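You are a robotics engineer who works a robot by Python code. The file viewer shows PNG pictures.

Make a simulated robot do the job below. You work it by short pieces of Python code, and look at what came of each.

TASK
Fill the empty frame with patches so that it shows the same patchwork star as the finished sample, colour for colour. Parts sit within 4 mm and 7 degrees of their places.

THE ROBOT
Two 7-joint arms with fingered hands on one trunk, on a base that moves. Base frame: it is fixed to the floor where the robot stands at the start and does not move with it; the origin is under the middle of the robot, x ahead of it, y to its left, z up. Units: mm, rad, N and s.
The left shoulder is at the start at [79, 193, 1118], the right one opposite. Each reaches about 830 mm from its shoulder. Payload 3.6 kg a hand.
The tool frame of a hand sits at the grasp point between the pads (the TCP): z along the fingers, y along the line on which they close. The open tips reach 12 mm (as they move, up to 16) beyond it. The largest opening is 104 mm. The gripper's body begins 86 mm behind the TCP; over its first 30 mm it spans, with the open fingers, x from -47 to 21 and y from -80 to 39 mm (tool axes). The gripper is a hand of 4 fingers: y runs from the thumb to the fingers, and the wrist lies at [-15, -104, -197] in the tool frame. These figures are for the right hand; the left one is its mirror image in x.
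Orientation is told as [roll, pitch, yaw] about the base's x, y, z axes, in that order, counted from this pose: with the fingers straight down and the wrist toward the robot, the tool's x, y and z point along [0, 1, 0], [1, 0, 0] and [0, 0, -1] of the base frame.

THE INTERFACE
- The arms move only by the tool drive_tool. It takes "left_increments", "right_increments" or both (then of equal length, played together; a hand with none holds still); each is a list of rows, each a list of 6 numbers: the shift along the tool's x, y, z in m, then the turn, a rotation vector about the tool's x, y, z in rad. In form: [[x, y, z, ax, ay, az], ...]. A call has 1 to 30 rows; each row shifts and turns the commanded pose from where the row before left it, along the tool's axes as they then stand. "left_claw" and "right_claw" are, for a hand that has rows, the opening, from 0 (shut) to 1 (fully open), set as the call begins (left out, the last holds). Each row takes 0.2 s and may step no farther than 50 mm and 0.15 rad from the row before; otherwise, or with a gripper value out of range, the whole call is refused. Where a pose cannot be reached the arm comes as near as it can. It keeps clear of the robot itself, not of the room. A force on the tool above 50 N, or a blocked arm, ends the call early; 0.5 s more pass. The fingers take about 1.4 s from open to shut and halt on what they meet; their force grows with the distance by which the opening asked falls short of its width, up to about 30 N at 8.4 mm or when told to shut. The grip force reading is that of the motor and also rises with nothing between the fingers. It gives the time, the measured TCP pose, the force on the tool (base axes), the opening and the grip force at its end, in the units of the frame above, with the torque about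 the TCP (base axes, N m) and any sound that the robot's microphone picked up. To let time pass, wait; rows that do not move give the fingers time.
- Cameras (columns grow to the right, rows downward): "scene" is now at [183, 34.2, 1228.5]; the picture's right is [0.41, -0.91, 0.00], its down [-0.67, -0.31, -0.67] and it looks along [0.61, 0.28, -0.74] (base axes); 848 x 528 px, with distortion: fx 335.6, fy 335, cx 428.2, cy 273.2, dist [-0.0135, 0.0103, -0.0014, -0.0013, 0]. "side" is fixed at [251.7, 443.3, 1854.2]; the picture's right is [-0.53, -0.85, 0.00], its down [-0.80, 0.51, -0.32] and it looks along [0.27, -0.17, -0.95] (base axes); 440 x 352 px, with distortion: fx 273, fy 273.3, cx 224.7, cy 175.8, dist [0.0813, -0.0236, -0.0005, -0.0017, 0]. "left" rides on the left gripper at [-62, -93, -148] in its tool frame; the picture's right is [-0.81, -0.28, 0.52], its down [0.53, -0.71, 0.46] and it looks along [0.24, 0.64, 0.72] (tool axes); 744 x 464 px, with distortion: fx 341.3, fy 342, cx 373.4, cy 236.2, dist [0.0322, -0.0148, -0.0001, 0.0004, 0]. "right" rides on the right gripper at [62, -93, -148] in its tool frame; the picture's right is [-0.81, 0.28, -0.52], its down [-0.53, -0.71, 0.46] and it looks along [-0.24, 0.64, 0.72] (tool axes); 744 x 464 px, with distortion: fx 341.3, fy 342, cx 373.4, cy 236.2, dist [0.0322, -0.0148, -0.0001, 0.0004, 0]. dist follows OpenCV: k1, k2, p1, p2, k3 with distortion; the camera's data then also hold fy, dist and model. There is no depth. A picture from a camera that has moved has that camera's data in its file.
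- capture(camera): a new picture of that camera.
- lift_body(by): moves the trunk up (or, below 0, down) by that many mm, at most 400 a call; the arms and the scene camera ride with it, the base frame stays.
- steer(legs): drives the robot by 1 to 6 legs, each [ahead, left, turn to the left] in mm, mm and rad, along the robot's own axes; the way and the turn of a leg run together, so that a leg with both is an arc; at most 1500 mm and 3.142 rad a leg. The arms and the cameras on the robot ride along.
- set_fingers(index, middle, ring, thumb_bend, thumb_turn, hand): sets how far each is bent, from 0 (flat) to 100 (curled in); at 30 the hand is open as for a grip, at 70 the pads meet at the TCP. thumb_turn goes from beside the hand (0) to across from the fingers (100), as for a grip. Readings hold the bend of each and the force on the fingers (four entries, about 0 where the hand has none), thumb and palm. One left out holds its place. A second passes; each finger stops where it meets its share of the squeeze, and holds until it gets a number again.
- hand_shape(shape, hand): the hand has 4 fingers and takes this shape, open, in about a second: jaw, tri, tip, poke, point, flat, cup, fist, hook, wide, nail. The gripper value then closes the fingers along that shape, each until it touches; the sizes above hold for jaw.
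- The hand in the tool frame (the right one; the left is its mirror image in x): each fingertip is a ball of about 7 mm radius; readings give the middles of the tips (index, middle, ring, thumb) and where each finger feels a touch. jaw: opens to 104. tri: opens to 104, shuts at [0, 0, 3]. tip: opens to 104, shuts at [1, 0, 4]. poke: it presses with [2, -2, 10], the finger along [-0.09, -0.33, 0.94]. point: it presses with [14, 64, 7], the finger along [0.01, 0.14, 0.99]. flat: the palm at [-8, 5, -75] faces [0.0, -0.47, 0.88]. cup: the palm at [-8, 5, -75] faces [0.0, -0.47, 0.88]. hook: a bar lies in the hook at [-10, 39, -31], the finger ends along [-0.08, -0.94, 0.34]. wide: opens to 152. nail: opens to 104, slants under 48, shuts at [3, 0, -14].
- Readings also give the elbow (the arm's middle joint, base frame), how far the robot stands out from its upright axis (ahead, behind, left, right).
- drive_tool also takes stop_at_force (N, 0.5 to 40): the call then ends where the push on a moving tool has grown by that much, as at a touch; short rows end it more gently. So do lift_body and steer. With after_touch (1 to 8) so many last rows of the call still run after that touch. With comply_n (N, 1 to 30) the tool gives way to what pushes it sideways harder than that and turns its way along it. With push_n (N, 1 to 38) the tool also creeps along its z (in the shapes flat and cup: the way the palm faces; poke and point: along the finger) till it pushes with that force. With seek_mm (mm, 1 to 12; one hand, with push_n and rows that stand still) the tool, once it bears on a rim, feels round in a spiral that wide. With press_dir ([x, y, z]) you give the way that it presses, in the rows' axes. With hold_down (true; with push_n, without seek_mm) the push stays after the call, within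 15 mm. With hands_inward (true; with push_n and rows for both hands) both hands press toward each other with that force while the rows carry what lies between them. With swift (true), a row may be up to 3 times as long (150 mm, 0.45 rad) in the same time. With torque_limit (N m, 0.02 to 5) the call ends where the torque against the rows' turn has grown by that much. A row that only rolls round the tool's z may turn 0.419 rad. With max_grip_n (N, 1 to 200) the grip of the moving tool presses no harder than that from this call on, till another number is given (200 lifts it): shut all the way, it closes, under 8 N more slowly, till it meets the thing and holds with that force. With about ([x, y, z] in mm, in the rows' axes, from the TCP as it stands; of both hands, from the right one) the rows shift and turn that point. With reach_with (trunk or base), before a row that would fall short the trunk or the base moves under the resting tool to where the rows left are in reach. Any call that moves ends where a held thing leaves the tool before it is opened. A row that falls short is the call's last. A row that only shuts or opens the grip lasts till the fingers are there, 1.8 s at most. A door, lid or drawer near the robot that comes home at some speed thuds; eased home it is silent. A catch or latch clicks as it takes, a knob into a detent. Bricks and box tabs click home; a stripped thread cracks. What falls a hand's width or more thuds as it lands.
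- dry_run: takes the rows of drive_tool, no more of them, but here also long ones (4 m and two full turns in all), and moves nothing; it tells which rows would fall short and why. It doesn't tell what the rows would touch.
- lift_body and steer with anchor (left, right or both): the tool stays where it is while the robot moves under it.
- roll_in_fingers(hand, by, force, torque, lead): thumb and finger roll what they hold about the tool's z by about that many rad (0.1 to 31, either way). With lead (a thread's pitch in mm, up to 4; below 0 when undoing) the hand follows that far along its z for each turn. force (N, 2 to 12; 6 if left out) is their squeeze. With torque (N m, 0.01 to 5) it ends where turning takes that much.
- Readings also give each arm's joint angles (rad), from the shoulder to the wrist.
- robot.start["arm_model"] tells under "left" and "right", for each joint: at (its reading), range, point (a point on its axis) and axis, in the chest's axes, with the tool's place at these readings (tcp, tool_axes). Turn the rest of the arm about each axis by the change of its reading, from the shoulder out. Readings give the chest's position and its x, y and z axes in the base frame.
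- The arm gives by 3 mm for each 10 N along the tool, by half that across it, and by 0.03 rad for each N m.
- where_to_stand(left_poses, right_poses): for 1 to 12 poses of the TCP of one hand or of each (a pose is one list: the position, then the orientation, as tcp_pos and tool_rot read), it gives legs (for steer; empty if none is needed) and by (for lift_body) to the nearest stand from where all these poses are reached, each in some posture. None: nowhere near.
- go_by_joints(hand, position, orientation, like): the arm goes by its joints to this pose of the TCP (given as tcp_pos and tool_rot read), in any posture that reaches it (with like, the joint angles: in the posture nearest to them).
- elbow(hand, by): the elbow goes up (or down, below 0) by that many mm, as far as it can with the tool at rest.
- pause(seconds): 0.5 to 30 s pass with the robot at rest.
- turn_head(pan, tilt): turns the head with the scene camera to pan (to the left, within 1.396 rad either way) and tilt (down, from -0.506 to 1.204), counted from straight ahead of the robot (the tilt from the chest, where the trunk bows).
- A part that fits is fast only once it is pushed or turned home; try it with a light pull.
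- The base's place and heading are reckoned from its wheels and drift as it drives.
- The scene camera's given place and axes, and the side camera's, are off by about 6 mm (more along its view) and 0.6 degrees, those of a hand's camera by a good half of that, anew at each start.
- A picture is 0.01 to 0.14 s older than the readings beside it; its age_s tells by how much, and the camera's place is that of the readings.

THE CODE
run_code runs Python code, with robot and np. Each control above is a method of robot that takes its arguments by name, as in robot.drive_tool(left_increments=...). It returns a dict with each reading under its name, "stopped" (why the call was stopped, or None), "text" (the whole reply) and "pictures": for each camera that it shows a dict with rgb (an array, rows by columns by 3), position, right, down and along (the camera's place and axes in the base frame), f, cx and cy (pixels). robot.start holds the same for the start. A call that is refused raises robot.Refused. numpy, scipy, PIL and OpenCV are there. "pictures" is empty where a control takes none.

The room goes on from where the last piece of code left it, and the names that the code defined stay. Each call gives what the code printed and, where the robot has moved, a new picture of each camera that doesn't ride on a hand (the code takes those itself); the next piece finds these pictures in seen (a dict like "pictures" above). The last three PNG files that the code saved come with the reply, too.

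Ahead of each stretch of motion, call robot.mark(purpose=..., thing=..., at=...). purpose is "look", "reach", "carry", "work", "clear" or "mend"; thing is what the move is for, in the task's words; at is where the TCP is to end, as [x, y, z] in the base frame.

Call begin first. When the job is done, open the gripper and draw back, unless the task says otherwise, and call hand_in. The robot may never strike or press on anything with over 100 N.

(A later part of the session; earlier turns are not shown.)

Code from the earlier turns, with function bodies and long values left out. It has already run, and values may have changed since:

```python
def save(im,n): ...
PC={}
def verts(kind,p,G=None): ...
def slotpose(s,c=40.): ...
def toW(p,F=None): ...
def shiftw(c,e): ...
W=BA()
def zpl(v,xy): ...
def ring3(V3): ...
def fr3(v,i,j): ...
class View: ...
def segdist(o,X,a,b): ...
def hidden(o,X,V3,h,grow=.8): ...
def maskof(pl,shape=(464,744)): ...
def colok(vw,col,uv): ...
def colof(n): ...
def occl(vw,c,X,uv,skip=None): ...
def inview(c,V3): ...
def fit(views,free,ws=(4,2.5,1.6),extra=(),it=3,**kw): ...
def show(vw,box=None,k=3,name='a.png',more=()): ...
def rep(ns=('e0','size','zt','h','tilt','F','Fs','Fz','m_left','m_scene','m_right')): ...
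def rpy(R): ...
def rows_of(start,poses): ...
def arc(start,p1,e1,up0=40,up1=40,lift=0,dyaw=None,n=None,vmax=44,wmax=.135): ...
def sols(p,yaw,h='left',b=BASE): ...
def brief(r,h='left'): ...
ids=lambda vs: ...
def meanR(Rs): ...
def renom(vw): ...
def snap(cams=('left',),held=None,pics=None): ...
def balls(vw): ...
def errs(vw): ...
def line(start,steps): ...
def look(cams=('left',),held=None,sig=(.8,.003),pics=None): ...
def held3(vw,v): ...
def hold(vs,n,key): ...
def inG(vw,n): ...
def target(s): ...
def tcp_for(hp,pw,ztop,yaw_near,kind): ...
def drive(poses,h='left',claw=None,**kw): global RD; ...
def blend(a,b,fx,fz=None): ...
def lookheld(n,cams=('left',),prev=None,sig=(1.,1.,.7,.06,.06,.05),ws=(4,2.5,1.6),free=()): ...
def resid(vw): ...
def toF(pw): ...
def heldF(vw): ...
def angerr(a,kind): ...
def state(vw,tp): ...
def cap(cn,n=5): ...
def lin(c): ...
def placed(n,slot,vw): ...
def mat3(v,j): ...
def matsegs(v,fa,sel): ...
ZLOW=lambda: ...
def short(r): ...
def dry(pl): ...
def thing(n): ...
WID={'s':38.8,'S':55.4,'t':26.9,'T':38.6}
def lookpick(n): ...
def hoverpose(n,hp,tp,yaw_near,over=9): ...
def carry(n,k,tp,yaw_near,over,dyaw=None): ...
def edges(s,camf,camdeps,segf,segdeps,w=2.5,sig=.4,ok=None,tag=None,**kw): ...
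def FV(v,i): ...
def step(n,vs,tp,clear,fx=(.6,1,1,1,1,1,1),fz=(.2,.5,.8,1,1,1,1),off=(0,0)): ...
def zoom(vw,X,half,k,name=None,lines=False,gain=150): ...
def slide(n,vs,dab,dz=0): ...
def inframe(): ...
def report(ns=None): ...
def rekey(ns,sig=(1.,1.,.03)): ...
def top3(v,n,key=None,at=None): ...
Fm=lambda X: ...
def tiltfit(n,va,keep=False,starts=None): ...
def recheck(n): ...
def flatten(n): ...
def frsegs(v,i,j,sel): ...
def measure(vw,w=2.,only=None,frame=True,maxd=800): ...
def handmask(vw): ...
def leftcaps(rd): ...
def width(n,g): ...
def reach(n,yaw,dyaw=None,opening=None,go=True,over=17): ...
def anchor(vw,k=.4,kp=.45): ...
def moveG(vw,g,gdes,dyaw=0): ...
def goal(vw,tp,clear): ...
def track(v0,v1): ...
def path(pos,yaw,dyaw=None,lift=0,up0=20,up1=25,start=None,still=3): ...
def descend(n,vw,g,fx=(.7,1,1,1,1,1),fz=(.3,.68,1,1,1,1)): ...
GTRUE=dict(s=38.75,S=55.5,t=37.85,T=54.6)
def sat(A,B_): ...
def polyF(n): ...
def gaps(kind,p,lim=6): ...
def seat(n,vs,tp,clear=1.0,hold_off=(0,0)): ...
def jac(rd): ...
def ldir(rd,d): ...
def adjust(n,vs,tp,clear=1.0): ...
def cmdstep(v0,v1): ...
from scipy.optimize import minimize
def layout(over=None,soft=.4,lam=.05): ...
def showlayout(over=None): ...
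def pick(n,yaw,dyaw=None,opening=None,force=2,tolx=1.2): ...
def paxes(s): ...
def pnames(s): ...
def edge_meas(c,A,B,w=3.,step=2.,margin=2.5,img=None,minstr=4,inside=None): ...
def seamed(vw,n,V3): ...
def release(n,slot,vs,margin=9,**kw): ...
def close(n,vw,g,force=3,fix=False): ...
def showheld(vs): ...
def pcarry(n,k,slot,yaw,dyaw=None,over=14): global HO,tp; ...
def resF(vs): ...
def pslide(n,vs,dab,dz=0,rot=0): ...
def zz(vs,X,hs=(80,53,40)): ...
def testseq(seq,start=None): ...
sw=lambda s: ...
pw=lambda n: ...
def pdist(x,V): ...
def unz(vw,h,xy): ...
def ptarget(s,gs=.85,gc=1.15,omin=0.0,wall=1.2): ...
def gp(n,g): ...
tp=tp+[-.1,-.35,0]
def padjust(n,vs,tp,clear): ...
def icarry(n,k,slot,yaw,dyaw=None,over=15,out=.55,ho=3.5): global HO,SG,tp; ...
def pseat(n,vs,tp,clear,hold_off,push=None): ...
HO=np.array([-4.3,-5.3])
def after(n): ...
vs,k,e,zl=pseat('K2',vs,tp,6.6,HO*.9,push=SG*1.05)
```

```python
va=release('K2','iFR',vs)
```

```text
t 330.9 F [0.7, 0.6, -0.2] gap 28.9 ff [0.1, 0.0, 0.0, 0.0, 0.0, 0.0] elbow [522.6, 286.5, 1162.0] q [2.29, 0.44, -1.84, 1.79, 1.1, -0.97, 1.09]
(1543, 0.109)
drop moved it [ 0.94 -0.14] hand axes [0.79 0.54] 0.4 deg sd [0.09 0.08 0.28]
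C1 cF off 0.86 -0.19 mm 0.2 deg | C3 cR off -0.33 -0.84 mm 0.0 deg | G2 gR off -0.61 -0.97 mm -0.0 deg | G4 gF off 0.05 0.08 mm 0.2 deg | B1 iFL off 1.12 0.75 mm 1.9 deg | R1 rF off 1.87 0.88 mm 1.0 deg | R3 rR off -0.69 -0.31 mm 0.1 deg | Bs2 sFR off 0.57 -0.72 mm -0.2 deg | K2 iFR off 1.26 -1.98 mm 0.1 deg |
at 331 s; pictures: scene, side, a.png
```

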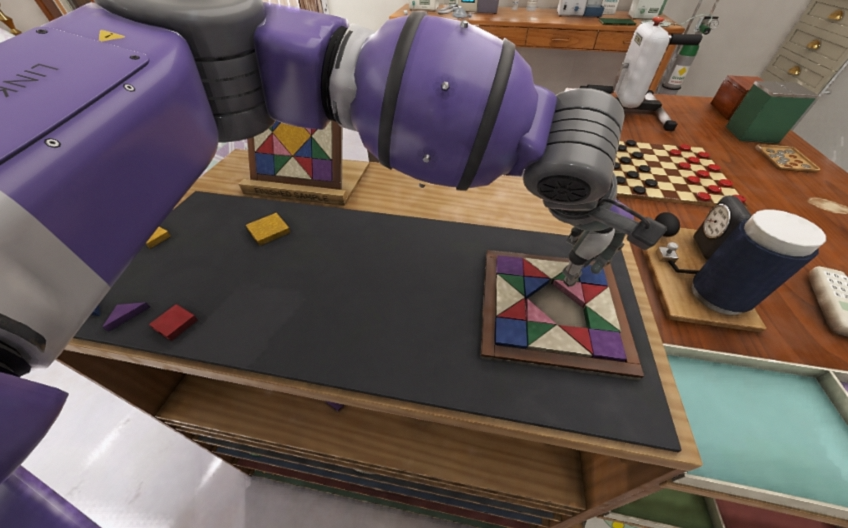

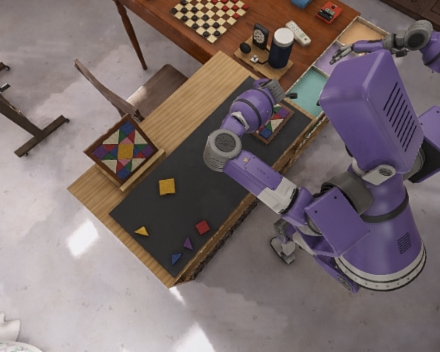

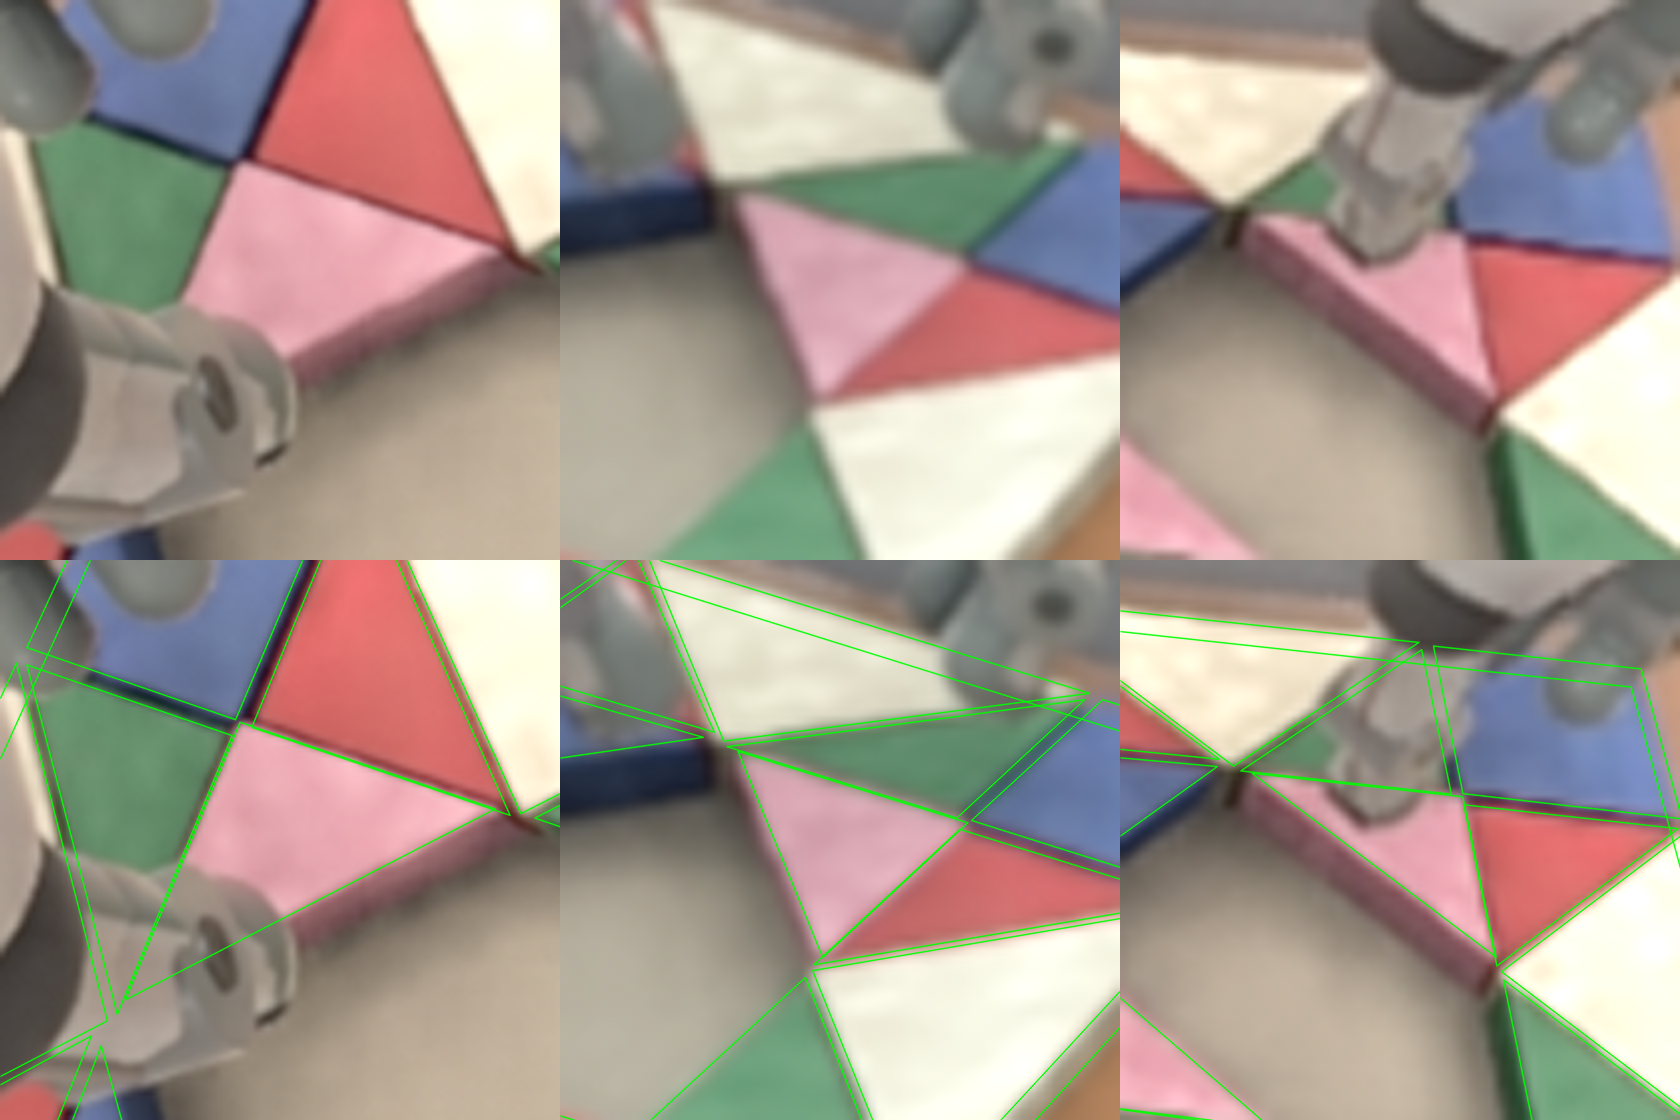

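```python
vs,k=pick('B2',np.radians(19))
```

```text
23 every row is in reach
t 335.6 F [0.4, 0.1, -0.8] gap 33.7 ff [0.1, 0.0, 0.1, 0.0, 0.0, 0.1] elbow [32.7, 392.1, 1044.8] q [2.45, 2.37, -1.76, 1.93, 1.48, -1.06, -0.18] [[-9.2, 23.2, 3.8], [8.4, 22.8, 3.7], [24.6, -6.7, -56.7], [-0.5, -24.5, 3.2]]
B2 in hand axes [  1.24   0.81 -22.45] turn 0.2 (273, 0.079) sd [0.05 0.05 0.11]
true-cmd [-2.25 -0.99 -1.55] [-4.98 -1.72 -0.32] | true-read [-0.12 -1.   -0.46] [ 1.02 -1.72 -0.09] | true-cam [-0.08 -1.51  1.14] [0.73 3.45 1.85]
t 336.9 F [-0.3, 0.2, -0.5] gap 33.7 ff [0.0, 0.1, 0.0, 0.0, 0.1, 0.1] elbow [31.6, 390.8, 1040.0] q [2.49, 2.38, -1.83, 1.92, 1.44, -1.03, -0.19]
B2 in hand axes [ 0.1   0.79 -6.17] turn -0.2 (295, 0.085) sd [0.05 0.03 0.09]
  asked [  0.74   0.65 -16.3 ] off command [-0.74 -0.88 -0.83] [-3.31 -0.75 -0.37]
  miss [1.08 0.59 0.83]
t 338.2 F [0.0, 0.5, 0.7] gap 20.1 ff [1.0, 1.2, 0.1, 0.0, 1.4, 0.0] elbow [31.6, 390.8, 1040.0] q [2.49, 2.38, -1.83, 1.92, 1.44, -1.03, -0.19] [[-9.4, 15.3, 3.4], [8.7, 14.5, 3.9], [25.0, -6.5, -56.4], [-0.3, -19.9, 3.4]] [[-4.2, 9.3, 4.8], [3.7, 10.5, 3.5], None, [0.1, -13.6, 2.5]]
held H81 [-2.88  0.3  -6.07  0.26 -0.11  0.61] +- [0.19 0.13 0.24 0.42 0.44 0.43] (279, 0.091)
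at 338 s; pictures: scene, side, b.png
```

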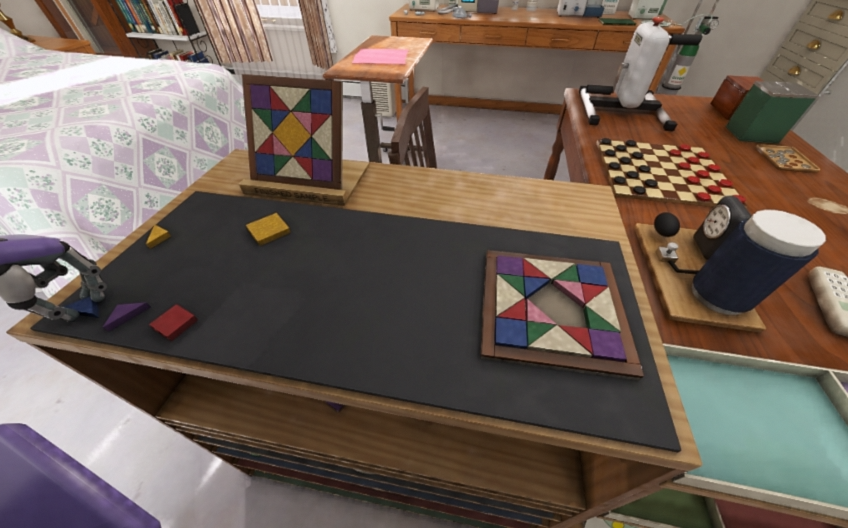

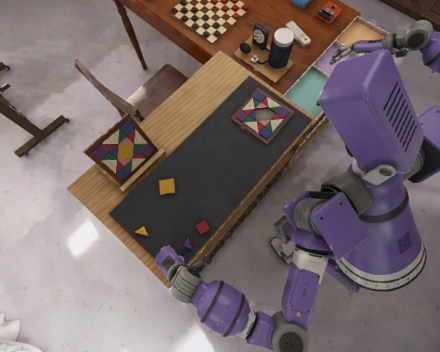

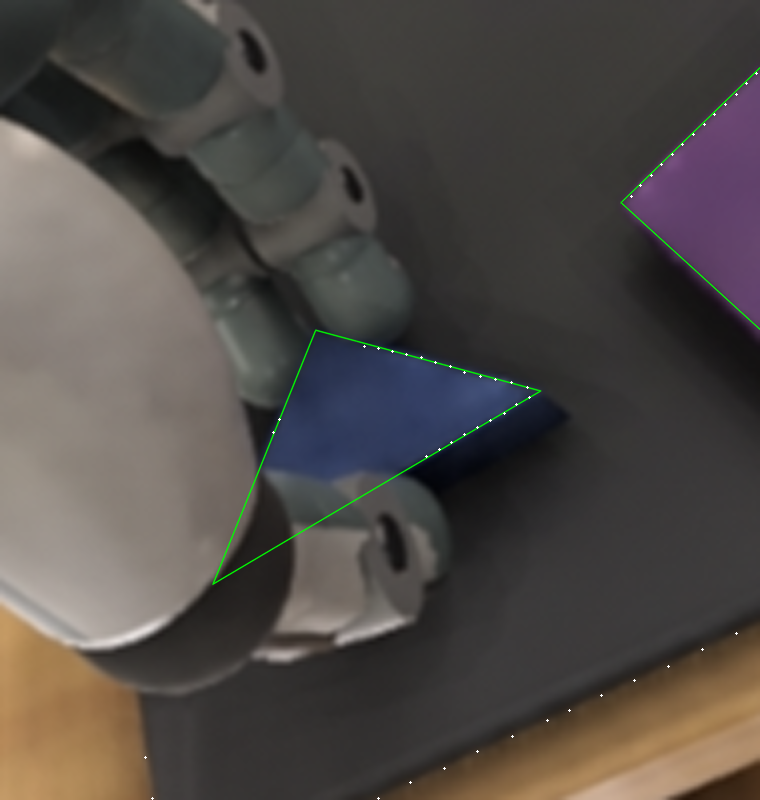

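```python
tp=slotpose('iNR')+[-.6,-1.2,0];HO=np.array([3.4,2.8]);print(gaps('t',tp),gaps('t',tp+np.r_[HO,0]))
vs,k=carry('B2',k,tp+np.r_[HO,0],np.radians(-116),15)
if vs: state(vs[0],tp);anchor(vs[0]);show(vs[0],(270,170,520,420),3,'b.png');showheld(vs)
```

```text
{'cN': 3.44, 'cR': 2.1, 'gN': 2.96, 'gR': 1.2, 'iNL': 2.7, 'iFR': 3.96, 'rN': 0.63, 'rR': 1.53, 'sNR': 0.97} {'cN': 4.81, 'cR': 4.08, 'gN': 3.34, 'gR': 4.0, 'iNL': 3.05, 'iFR': 3.53, 'rN': 4.03, 'rR': 3.39, 'sNR': 4.39}
26 every row is in reach
t 343.6 F [-0.5, -0.4, 0.8] gap 20.1 ff [0.8, 1.0, 0.0, 0.0, 1.3, 0.0] elbow [536.5, 248.6, 1122.1] q [2.16, 0.32, -1.75, 1.3, 2.27, -1.18, -1.29] [[-4.1, 9.8, 3.7], [4.3, 11.3, 4.0], None, [-0.1, -13.3, 3.2]]
held H82 [-2.74  0.36 -5.34  0.78  2.17  0.01] +- [0.14 0.15 0.24 0.84 1.48 0.4 ] (1511, 0.156)
off target 7.37 3.05 mm -0.34 deg; top 23.72, tips 13.61 over the rim; tilt [-2.13 -1.09]
at 344 s; pictures: scene, side, b.png, a.png
```

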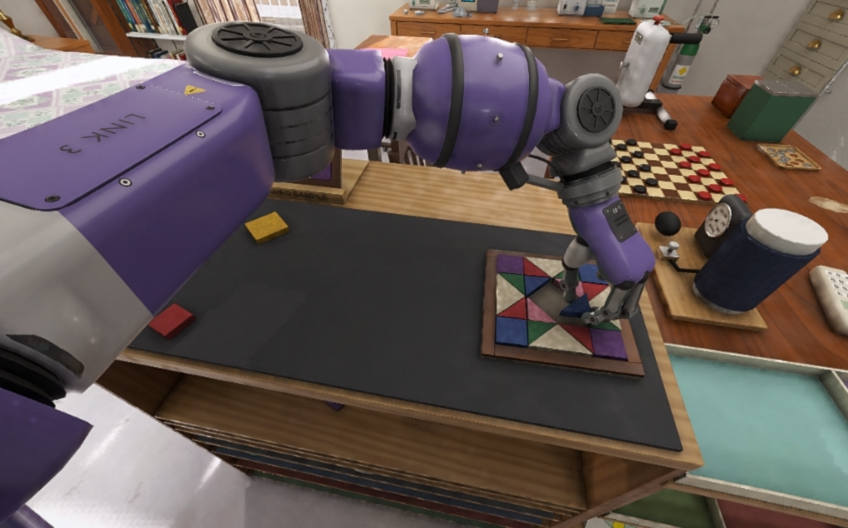

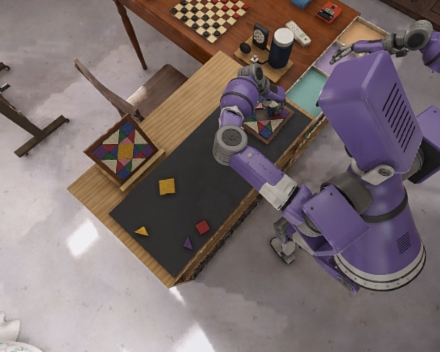

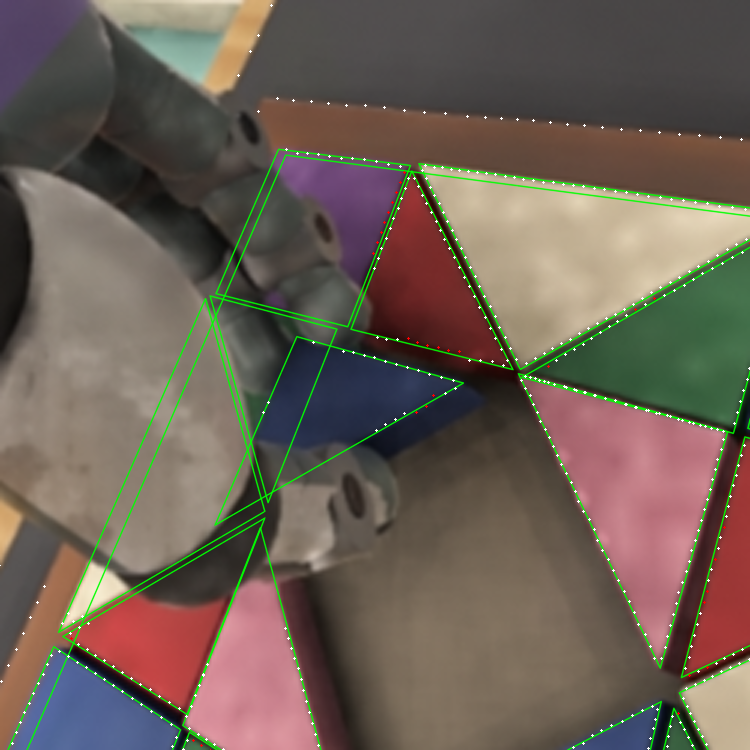

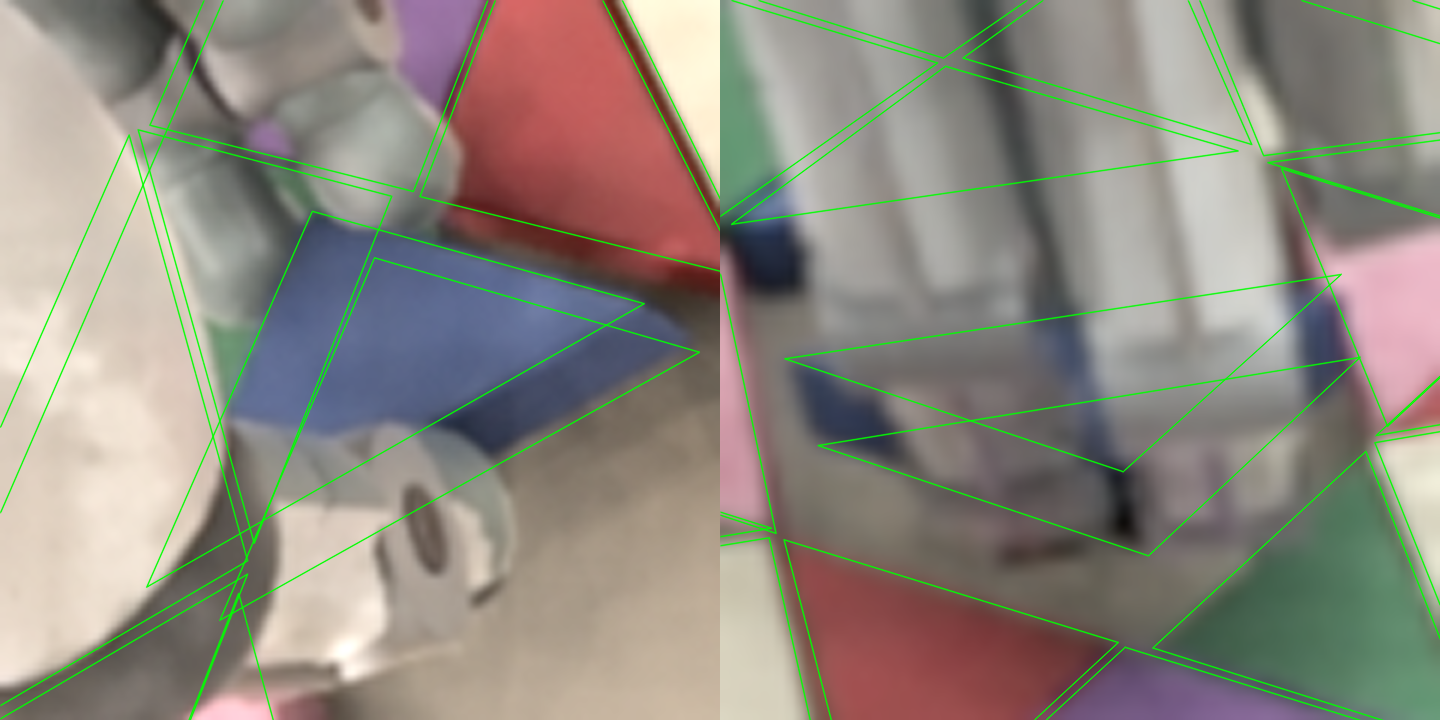

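```python
vs,k,e,zl=pseat('B2',vs,tp,6.3,HO*.9,push=np.array([-.9,-.5]))
show(vs[0],(270,170,520,420),3,'b.png')
```

```text
off target 7.37 3.05 mm -0.34 deg; top 23.72, tips 13.61 over the rim; tilt [-2.13 -1.09]
t 345.9 F [0.3, 0.3, 0.8] gap 20.1 ff [0.8, 1.1, 0.0, 0.1, 1.3, 0.0] elbow [538.4, 247.0, 1117.6] q [2.15, 0.31, -1.75, 1.32, 2.26, -1.16, -1.28] [[-3.7, 9.6, 4.4], [3.6, 10.3, 3.9], None, [0.9, -13.2, 3.8]]
held H83 [-2.56  0.49 -5.56 -1.18  2.74 -0.32] +- [0.14 0.15 0.24 0.83 1.39 0.4 ] (1490, 0.162)
  asked [-3.97 -4.35 -8.08] off command [ 1.28 -0.54 -0.87] [-0.24 -1.35  3.38]
NOW off target 0.99 -1.16 mm -0.66 deg; top 15.30, tips 5.42 over the rim; tilt [-1.07 -2.77]
C3 cR off -0.80 -0.89 mm 0.2 deg | G2 gR off -0.61 -0.97 mm -0.0 deg | R2 rN off 0.07 0.52 mm 0.7 deg | R3 rR off -0.83 -0.33 mm -0.3 deg | Ps2 sNR off -0.23 0.84 mm 0.3 deg | 
gaps {'cN': 5.06, 'cR': 0.13, 'gN': 2.77, 'gR': -0.21, 'iNL': 4.32, 'iFR': 3.22, 'rN': 1.49, 'rR': 2.04, 'sNR': 1.91}
at 346 s; pictures: scene, side, a.png, b.png
```

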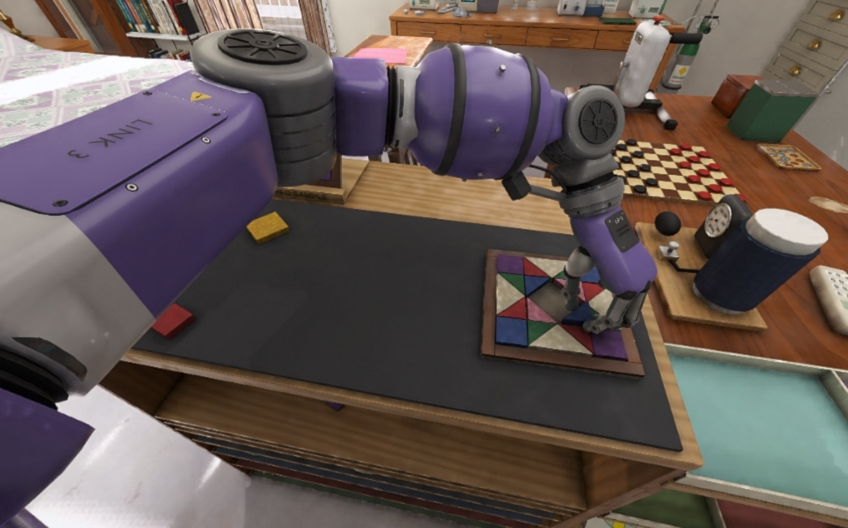

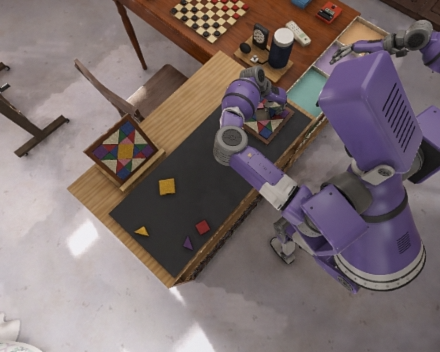

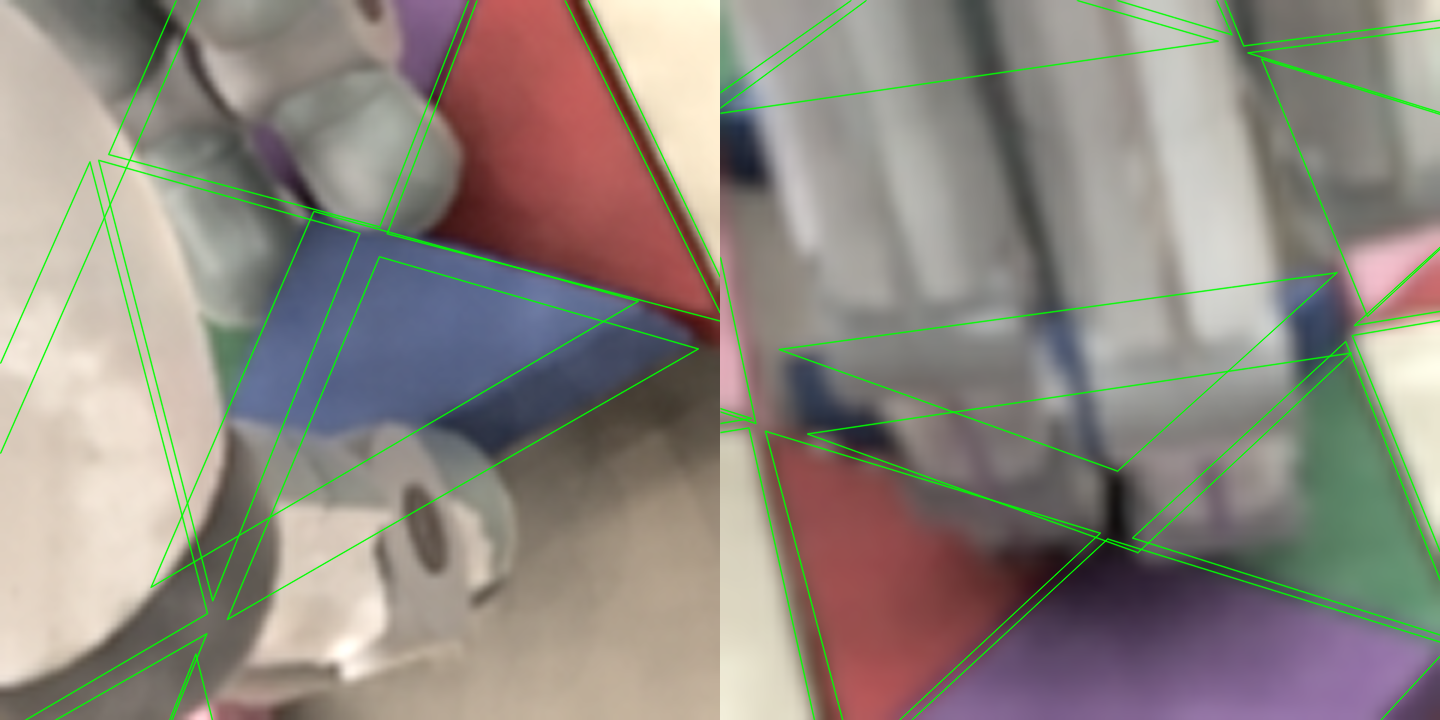

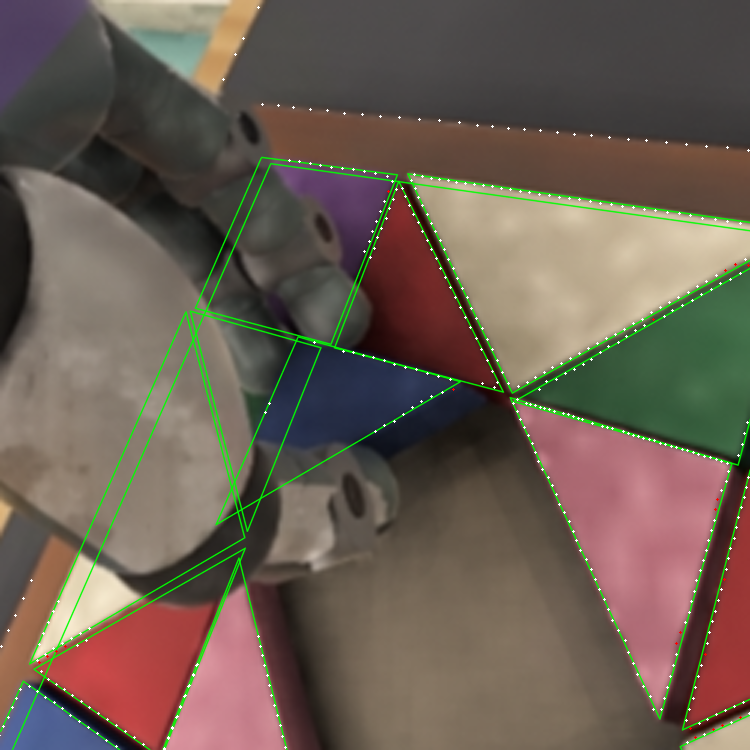

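```python
va=release('B2','iNR',vs)
```

```text
t 348.2 F [-0.3, 0.3, 0.7] gap 30.9 ff [0.0, 0.0, 0.0, 0.1, 0.0, 0.0] elbow [538.5, 250.0, 1135.5] q [2.21, 0.32, -1.76, 1.32, 2.3, -1.18, -1.26]
(1507, 0.131)
drop moved it [-0.66  0.63] hand axes [ 0.02 -0.91] -0.3 deg sd [0.09 0.09 0.27]
C2 cN off -0.33 0.64 mm -0.5 deg | C3 cR off 0.23 -0.99 mm 0.0 deg | G1 gN off 0.81 -0.15 mm -0.3 deg | G2 gR off -0.77 -1.77 mm -0.9 deg | K1 iNL off -0.74 -1.17 mm -0.8 deg | K2 iFR off 1.20 -2.11 mm 0.2 deg | R2 rN off -0.06 0.38 mm 0.4 deg | R3 rR off -0.69 -1.99 mm 0.0 deg | Ps2 sNR off -0.29 0.57 mm 0.4 deg | B2 iNR off -0.27 -1.73 mm -1.0 deg |
at 348 s; pictures: scene, side, a.png
```

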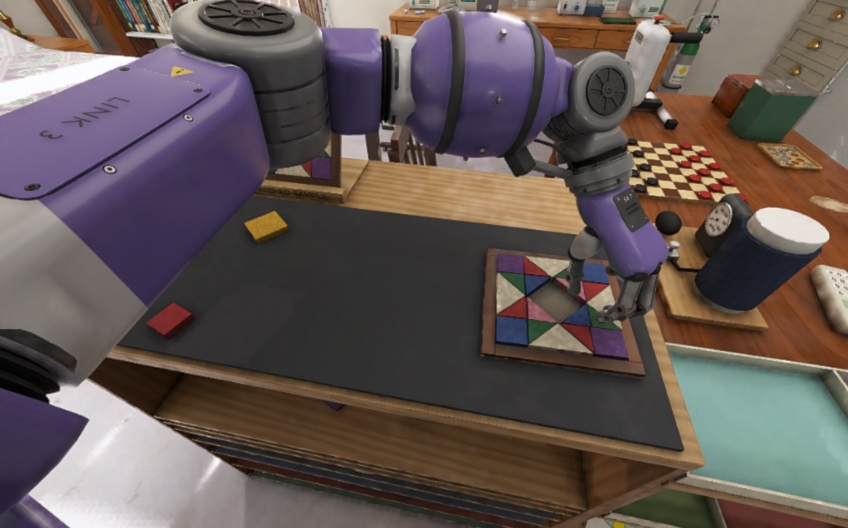

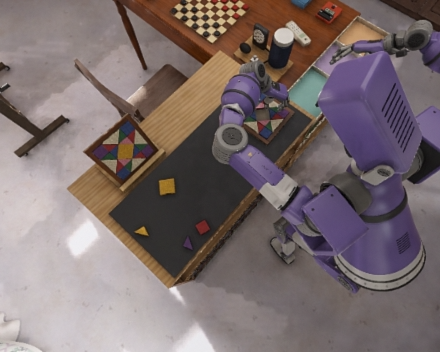

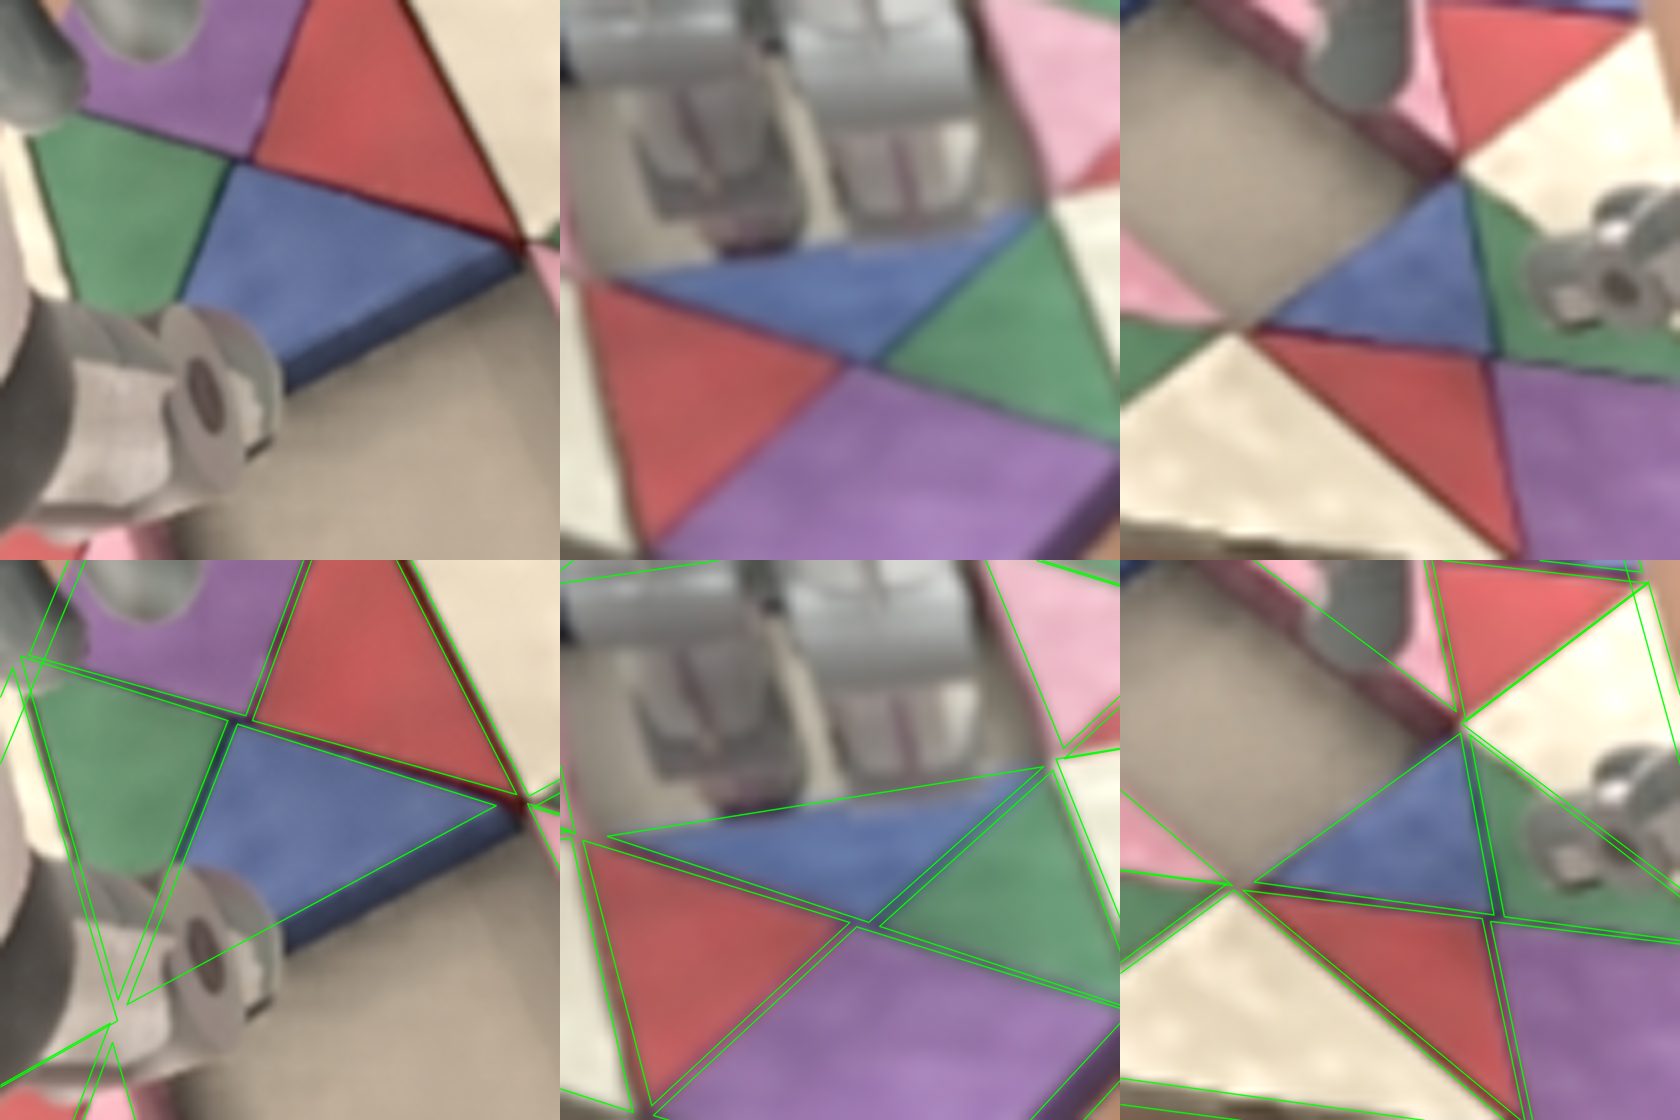

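```python
W.v[PC['R3']['key']][:]=toW(slotpose('rR')+[-.7,-.45,0],W.v['F'])
def ytarget():
    best=None
    f=lambda d:-min(sat(verts('S',slotpose('mid')+d,GTRUE),polyF(m)) for m in inframe())
    def soft(d):
        V=verts('S',slotpose('mid')+d*[1,1,.02],GTRUE);return np.log(sum(np.exp(-2*sat(V,polyF(m))) for m in inframe()))
    r=minimize(soft,np.zeros(3),method='Nelder-Mead',options=dict(initial_simplex=np.r_[[np.zeros(3)],np.eye(3)*.7],xatol=.01,fatol=1e-4));d=r.x*[1,1,.02]
    print('yellow best offset',d*[1,1,57.3],gaps('S',slotpose('mid')+d,4));return slotpose('mid')+d
tp=ytarget()
print(WID,W.v[PC['Y']['key']],np.degrees(W.v[PC['Y']['key']][2]))
for y in (67,-23,-113):
    for y2 in (64,-26,-116):
        if abs(y-y2)<100: print(y,y2,testseq([(pw('Y'),y),(sw('mid'),y2)])[1][:40])
```

```text
yellow best offset [ 1.05 -0.4   0.9 ] {'cF': 1.41, 'cN': 3.2, 'cR': 2.64, 'cL': 1.98, 'gN': 2.88, 'gL': 2.86, 'gF': 1.41, 'iNL': 0.98, 'iFR': 2.01, 'iFL': 1.46, 'iNR': 2.04, 'rF': 3.27, 'rN': 2.77, 'rR': 1.53, 'rL': 3.16}
{'s': 38.8, 'S': 55.4, 't': 26.9, 'T': 38.6} [623.88 471.52   1.17] 67.19798734695081
67 64 every row is in reach
left fingertips at
67 -26 every row is in reach
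left fingertips at
-23 64 every row is in reach
left fingertips at
-23 -26 every row is in reach
left fingertips at
-23 -116 every row is in reach
left fingertips at
-113 -26 every row is in reach
left fingertips at
-113 -116 every row is in reach
left fingertips at
at 348 s; pictures: scene, side
```

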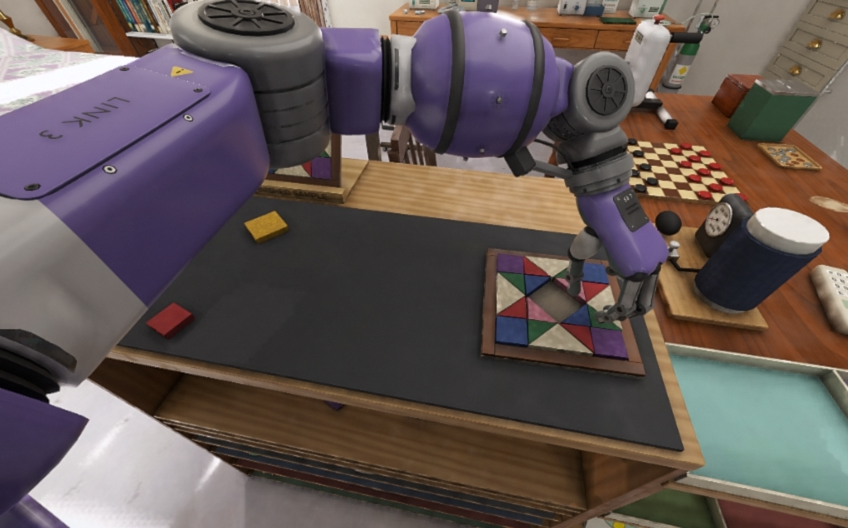

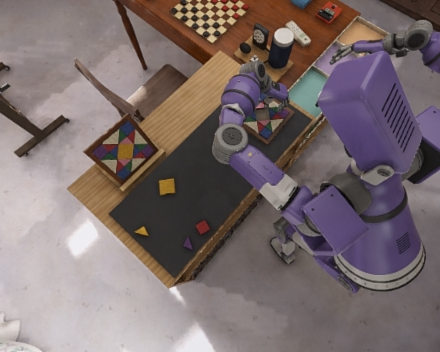

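```python
GPZ=-6.6
vs,k=pick('Y',np.radians(-23),force=3,tolx=2.)
if vs: show(vs[0],(250,170,520,420),3,'b.png')
```

```text
19 every row is in reach
t 352.1 F [0.3, -0.3, -0.5] gap 65.3 ff [0.0, 0.1, 0.0, 0.1, 0.1, 0.1] elbow [250.8, 474.4, 1119.3] q [2.25, 1.56, -1.84, 1.55, 1.93, -0.88, -0.62] [[-8.9, 40.8, 3.9], [8.5, 41.3, 4.2], [24.8, -7.3, -56.2], [0.7, -41.4, 3.3]]
Y in hand axes [  0.74   0.67 -24.87] turn 89.9 (94, 0.05) sd [0.32 0.35 0.35]
true-cmd [-0.32 -0.47  1.27] [-0.32 -1.07  0.89] | true-read [-0.16 -0.46  1.17] [-0.32 -2.07 -2.08] | true-cam [0.11 1.38 0.38] [0.2  0.58 0.08]
t 353.4 F [0.2, 0.2, -0.2] gap 65.3 ff [0.1, 0.0, 0.1, 0.1, 0.0, 0.0] elbow [253.1, 477.7, 1117.4] q [2.21, 1.55, -1.86, 1.53, 1.96, -0.83, -0.65]
Y in hand axes [ 1.66 -0.08 -7.55] turn 89.9 (97, 0.081) sd [0.31 0.35 0.32]
  asked [  0.07   0.14 -17.57] off command [-0.92  0.49  0.95] [-0.68 -0.8  -0.29]
  miss [ 0.96 -0.28 -0.95]
t 354.5 F [-0.6, -0.2, 0.3] gap 53.0 ff [1.0, 1.0, 0.1, 0.1, 2.2, 0.0] elbow [253.1, 477.7, 1117.4] q [2.22, 1.55, -1.86, 1.53, 1.96, -0.83, -0.65] [[-9.1, 32.8, 4.2], [8.3, 33.8, 4.4], [25.3, -7.7, -56.4], [0.0, -35.7, 2.4]] [[-9.4, 28.3, 3.7], [7.2, 28.1, 3.2], None, [-0.2, -28.1, 3.3]]
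held H84 [ 0.26 -0.06 -7.53  0.05  0.09 89.67] +- [0.17 0.08 0.24 0.4  0.26 0.17] (79, 0.094)
at 355 s; pictures: scene, side, b.png
```

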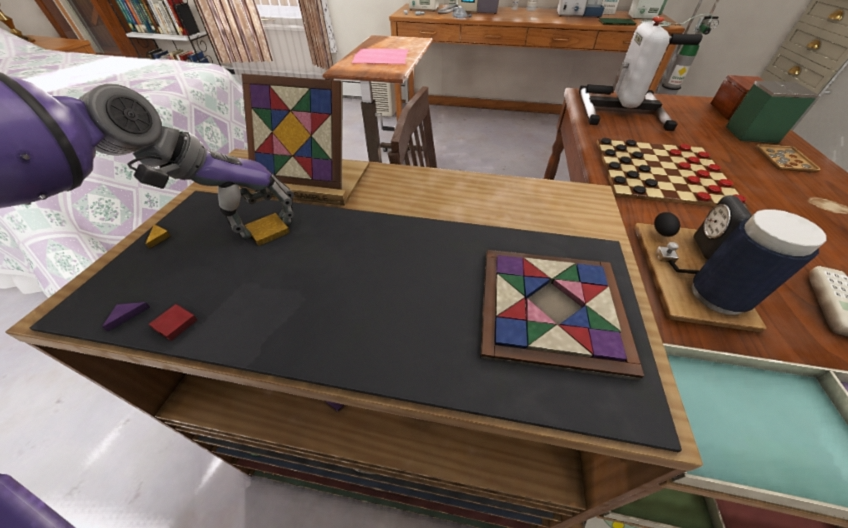

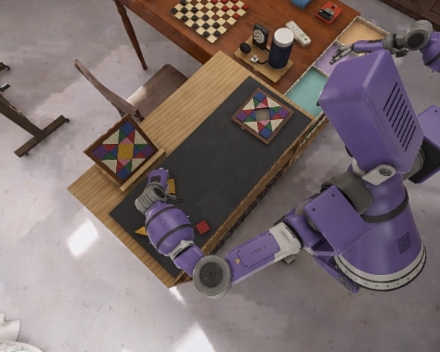

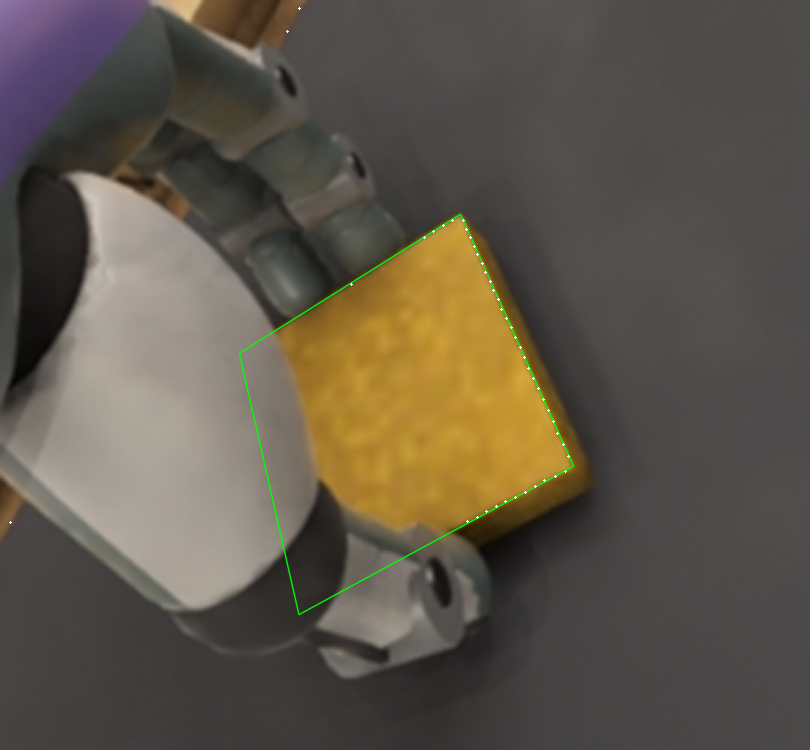

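```python
vs,k=carry('Y',k,tp,np.radians(-26),13.6)
if vs:
    inner=[m for m in inframe() if PC[m]['slot'][0]=='i'];ks=rekey(inner,(.3,.3,.008));print(fit(vs,ids(vs)+[k]+ks,ws=(2.5,1.6)));report(inner);tp=ytarget()
    state(vs[0],tp);anchor(vs[0]);print(gaps('S',heldF(vs[0])[0],3));show(vs[0],(250,170,520,420),3,'b.png')
    X=held3(vs[0],W.v).mean(0);save(np.hstack([zoom(vs[0],X,90,4,gain=170,lines=True),zoom(vs[1],X,45,8,gain=200,lines=True)]),'a.png')
```

```text
20 every row is in reach
t 358.8 F [0.4, 0.0, -0.5] gap 51.7 ff [1.5, 1.0, 0.0, 0.1, 2.5, 0.0] elbow [508.5, 313.9, 1133.4] q [2.17, 0.54, -1.77, 1.95, 0.97, -1.05, 1.12] [[-9.2, 27.9, 3.5], [7.2, 27.8, 4.3], None, [-1.5, -28.6, 2.5]]
held H85 [ 0.76 -0.28 -6.86 -0.69  1.43 90.14] +- [0.11 0.06 0.12 0.17 0.23 0.17] (1604, 0.158)
(1602, 0.157)
K1 iNL off -0.74 -1.17 mm -0.8 deg | K2 iFR off 1.20 -2.11 mm 0.2 deg | B1 iFL off 1.12 0.75 mm 1.9 deg | B2 iNR off -0.27 -1.73 mm -1.0 deg | 
yellow best offset [ 1.05 -0.4   0.9 ] {'cF': 1.41, 'cN': 3.2, 'cR': 2.64, 'cL': 1.98, 'gN': 2.88, 'gL': 2.86, 'gF': 1.41, 'iNL': 0.98, 'iFR': 2.01, 'iFL': 1.46, 'iNR': 2.04, 'rF': 3.27, 'rN': 2.77, 'rR': 1.53, 'rL': 3.16}
off target -0.48 -1.51 mm 0.66 deg; top 20.06, tips 11.47 over the rim; tilt [ 1.6 -0.4]
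{'cF': 1.8, 'cR': 1.54, 'gF': 1.03, 'iNL': 1.37, 'iFR': 0.99, 'iNR': 0.31, 'rN': 2.29, 'rR': 0.03}
at 359 s; pictures: scene, side, b.png, a.png
```

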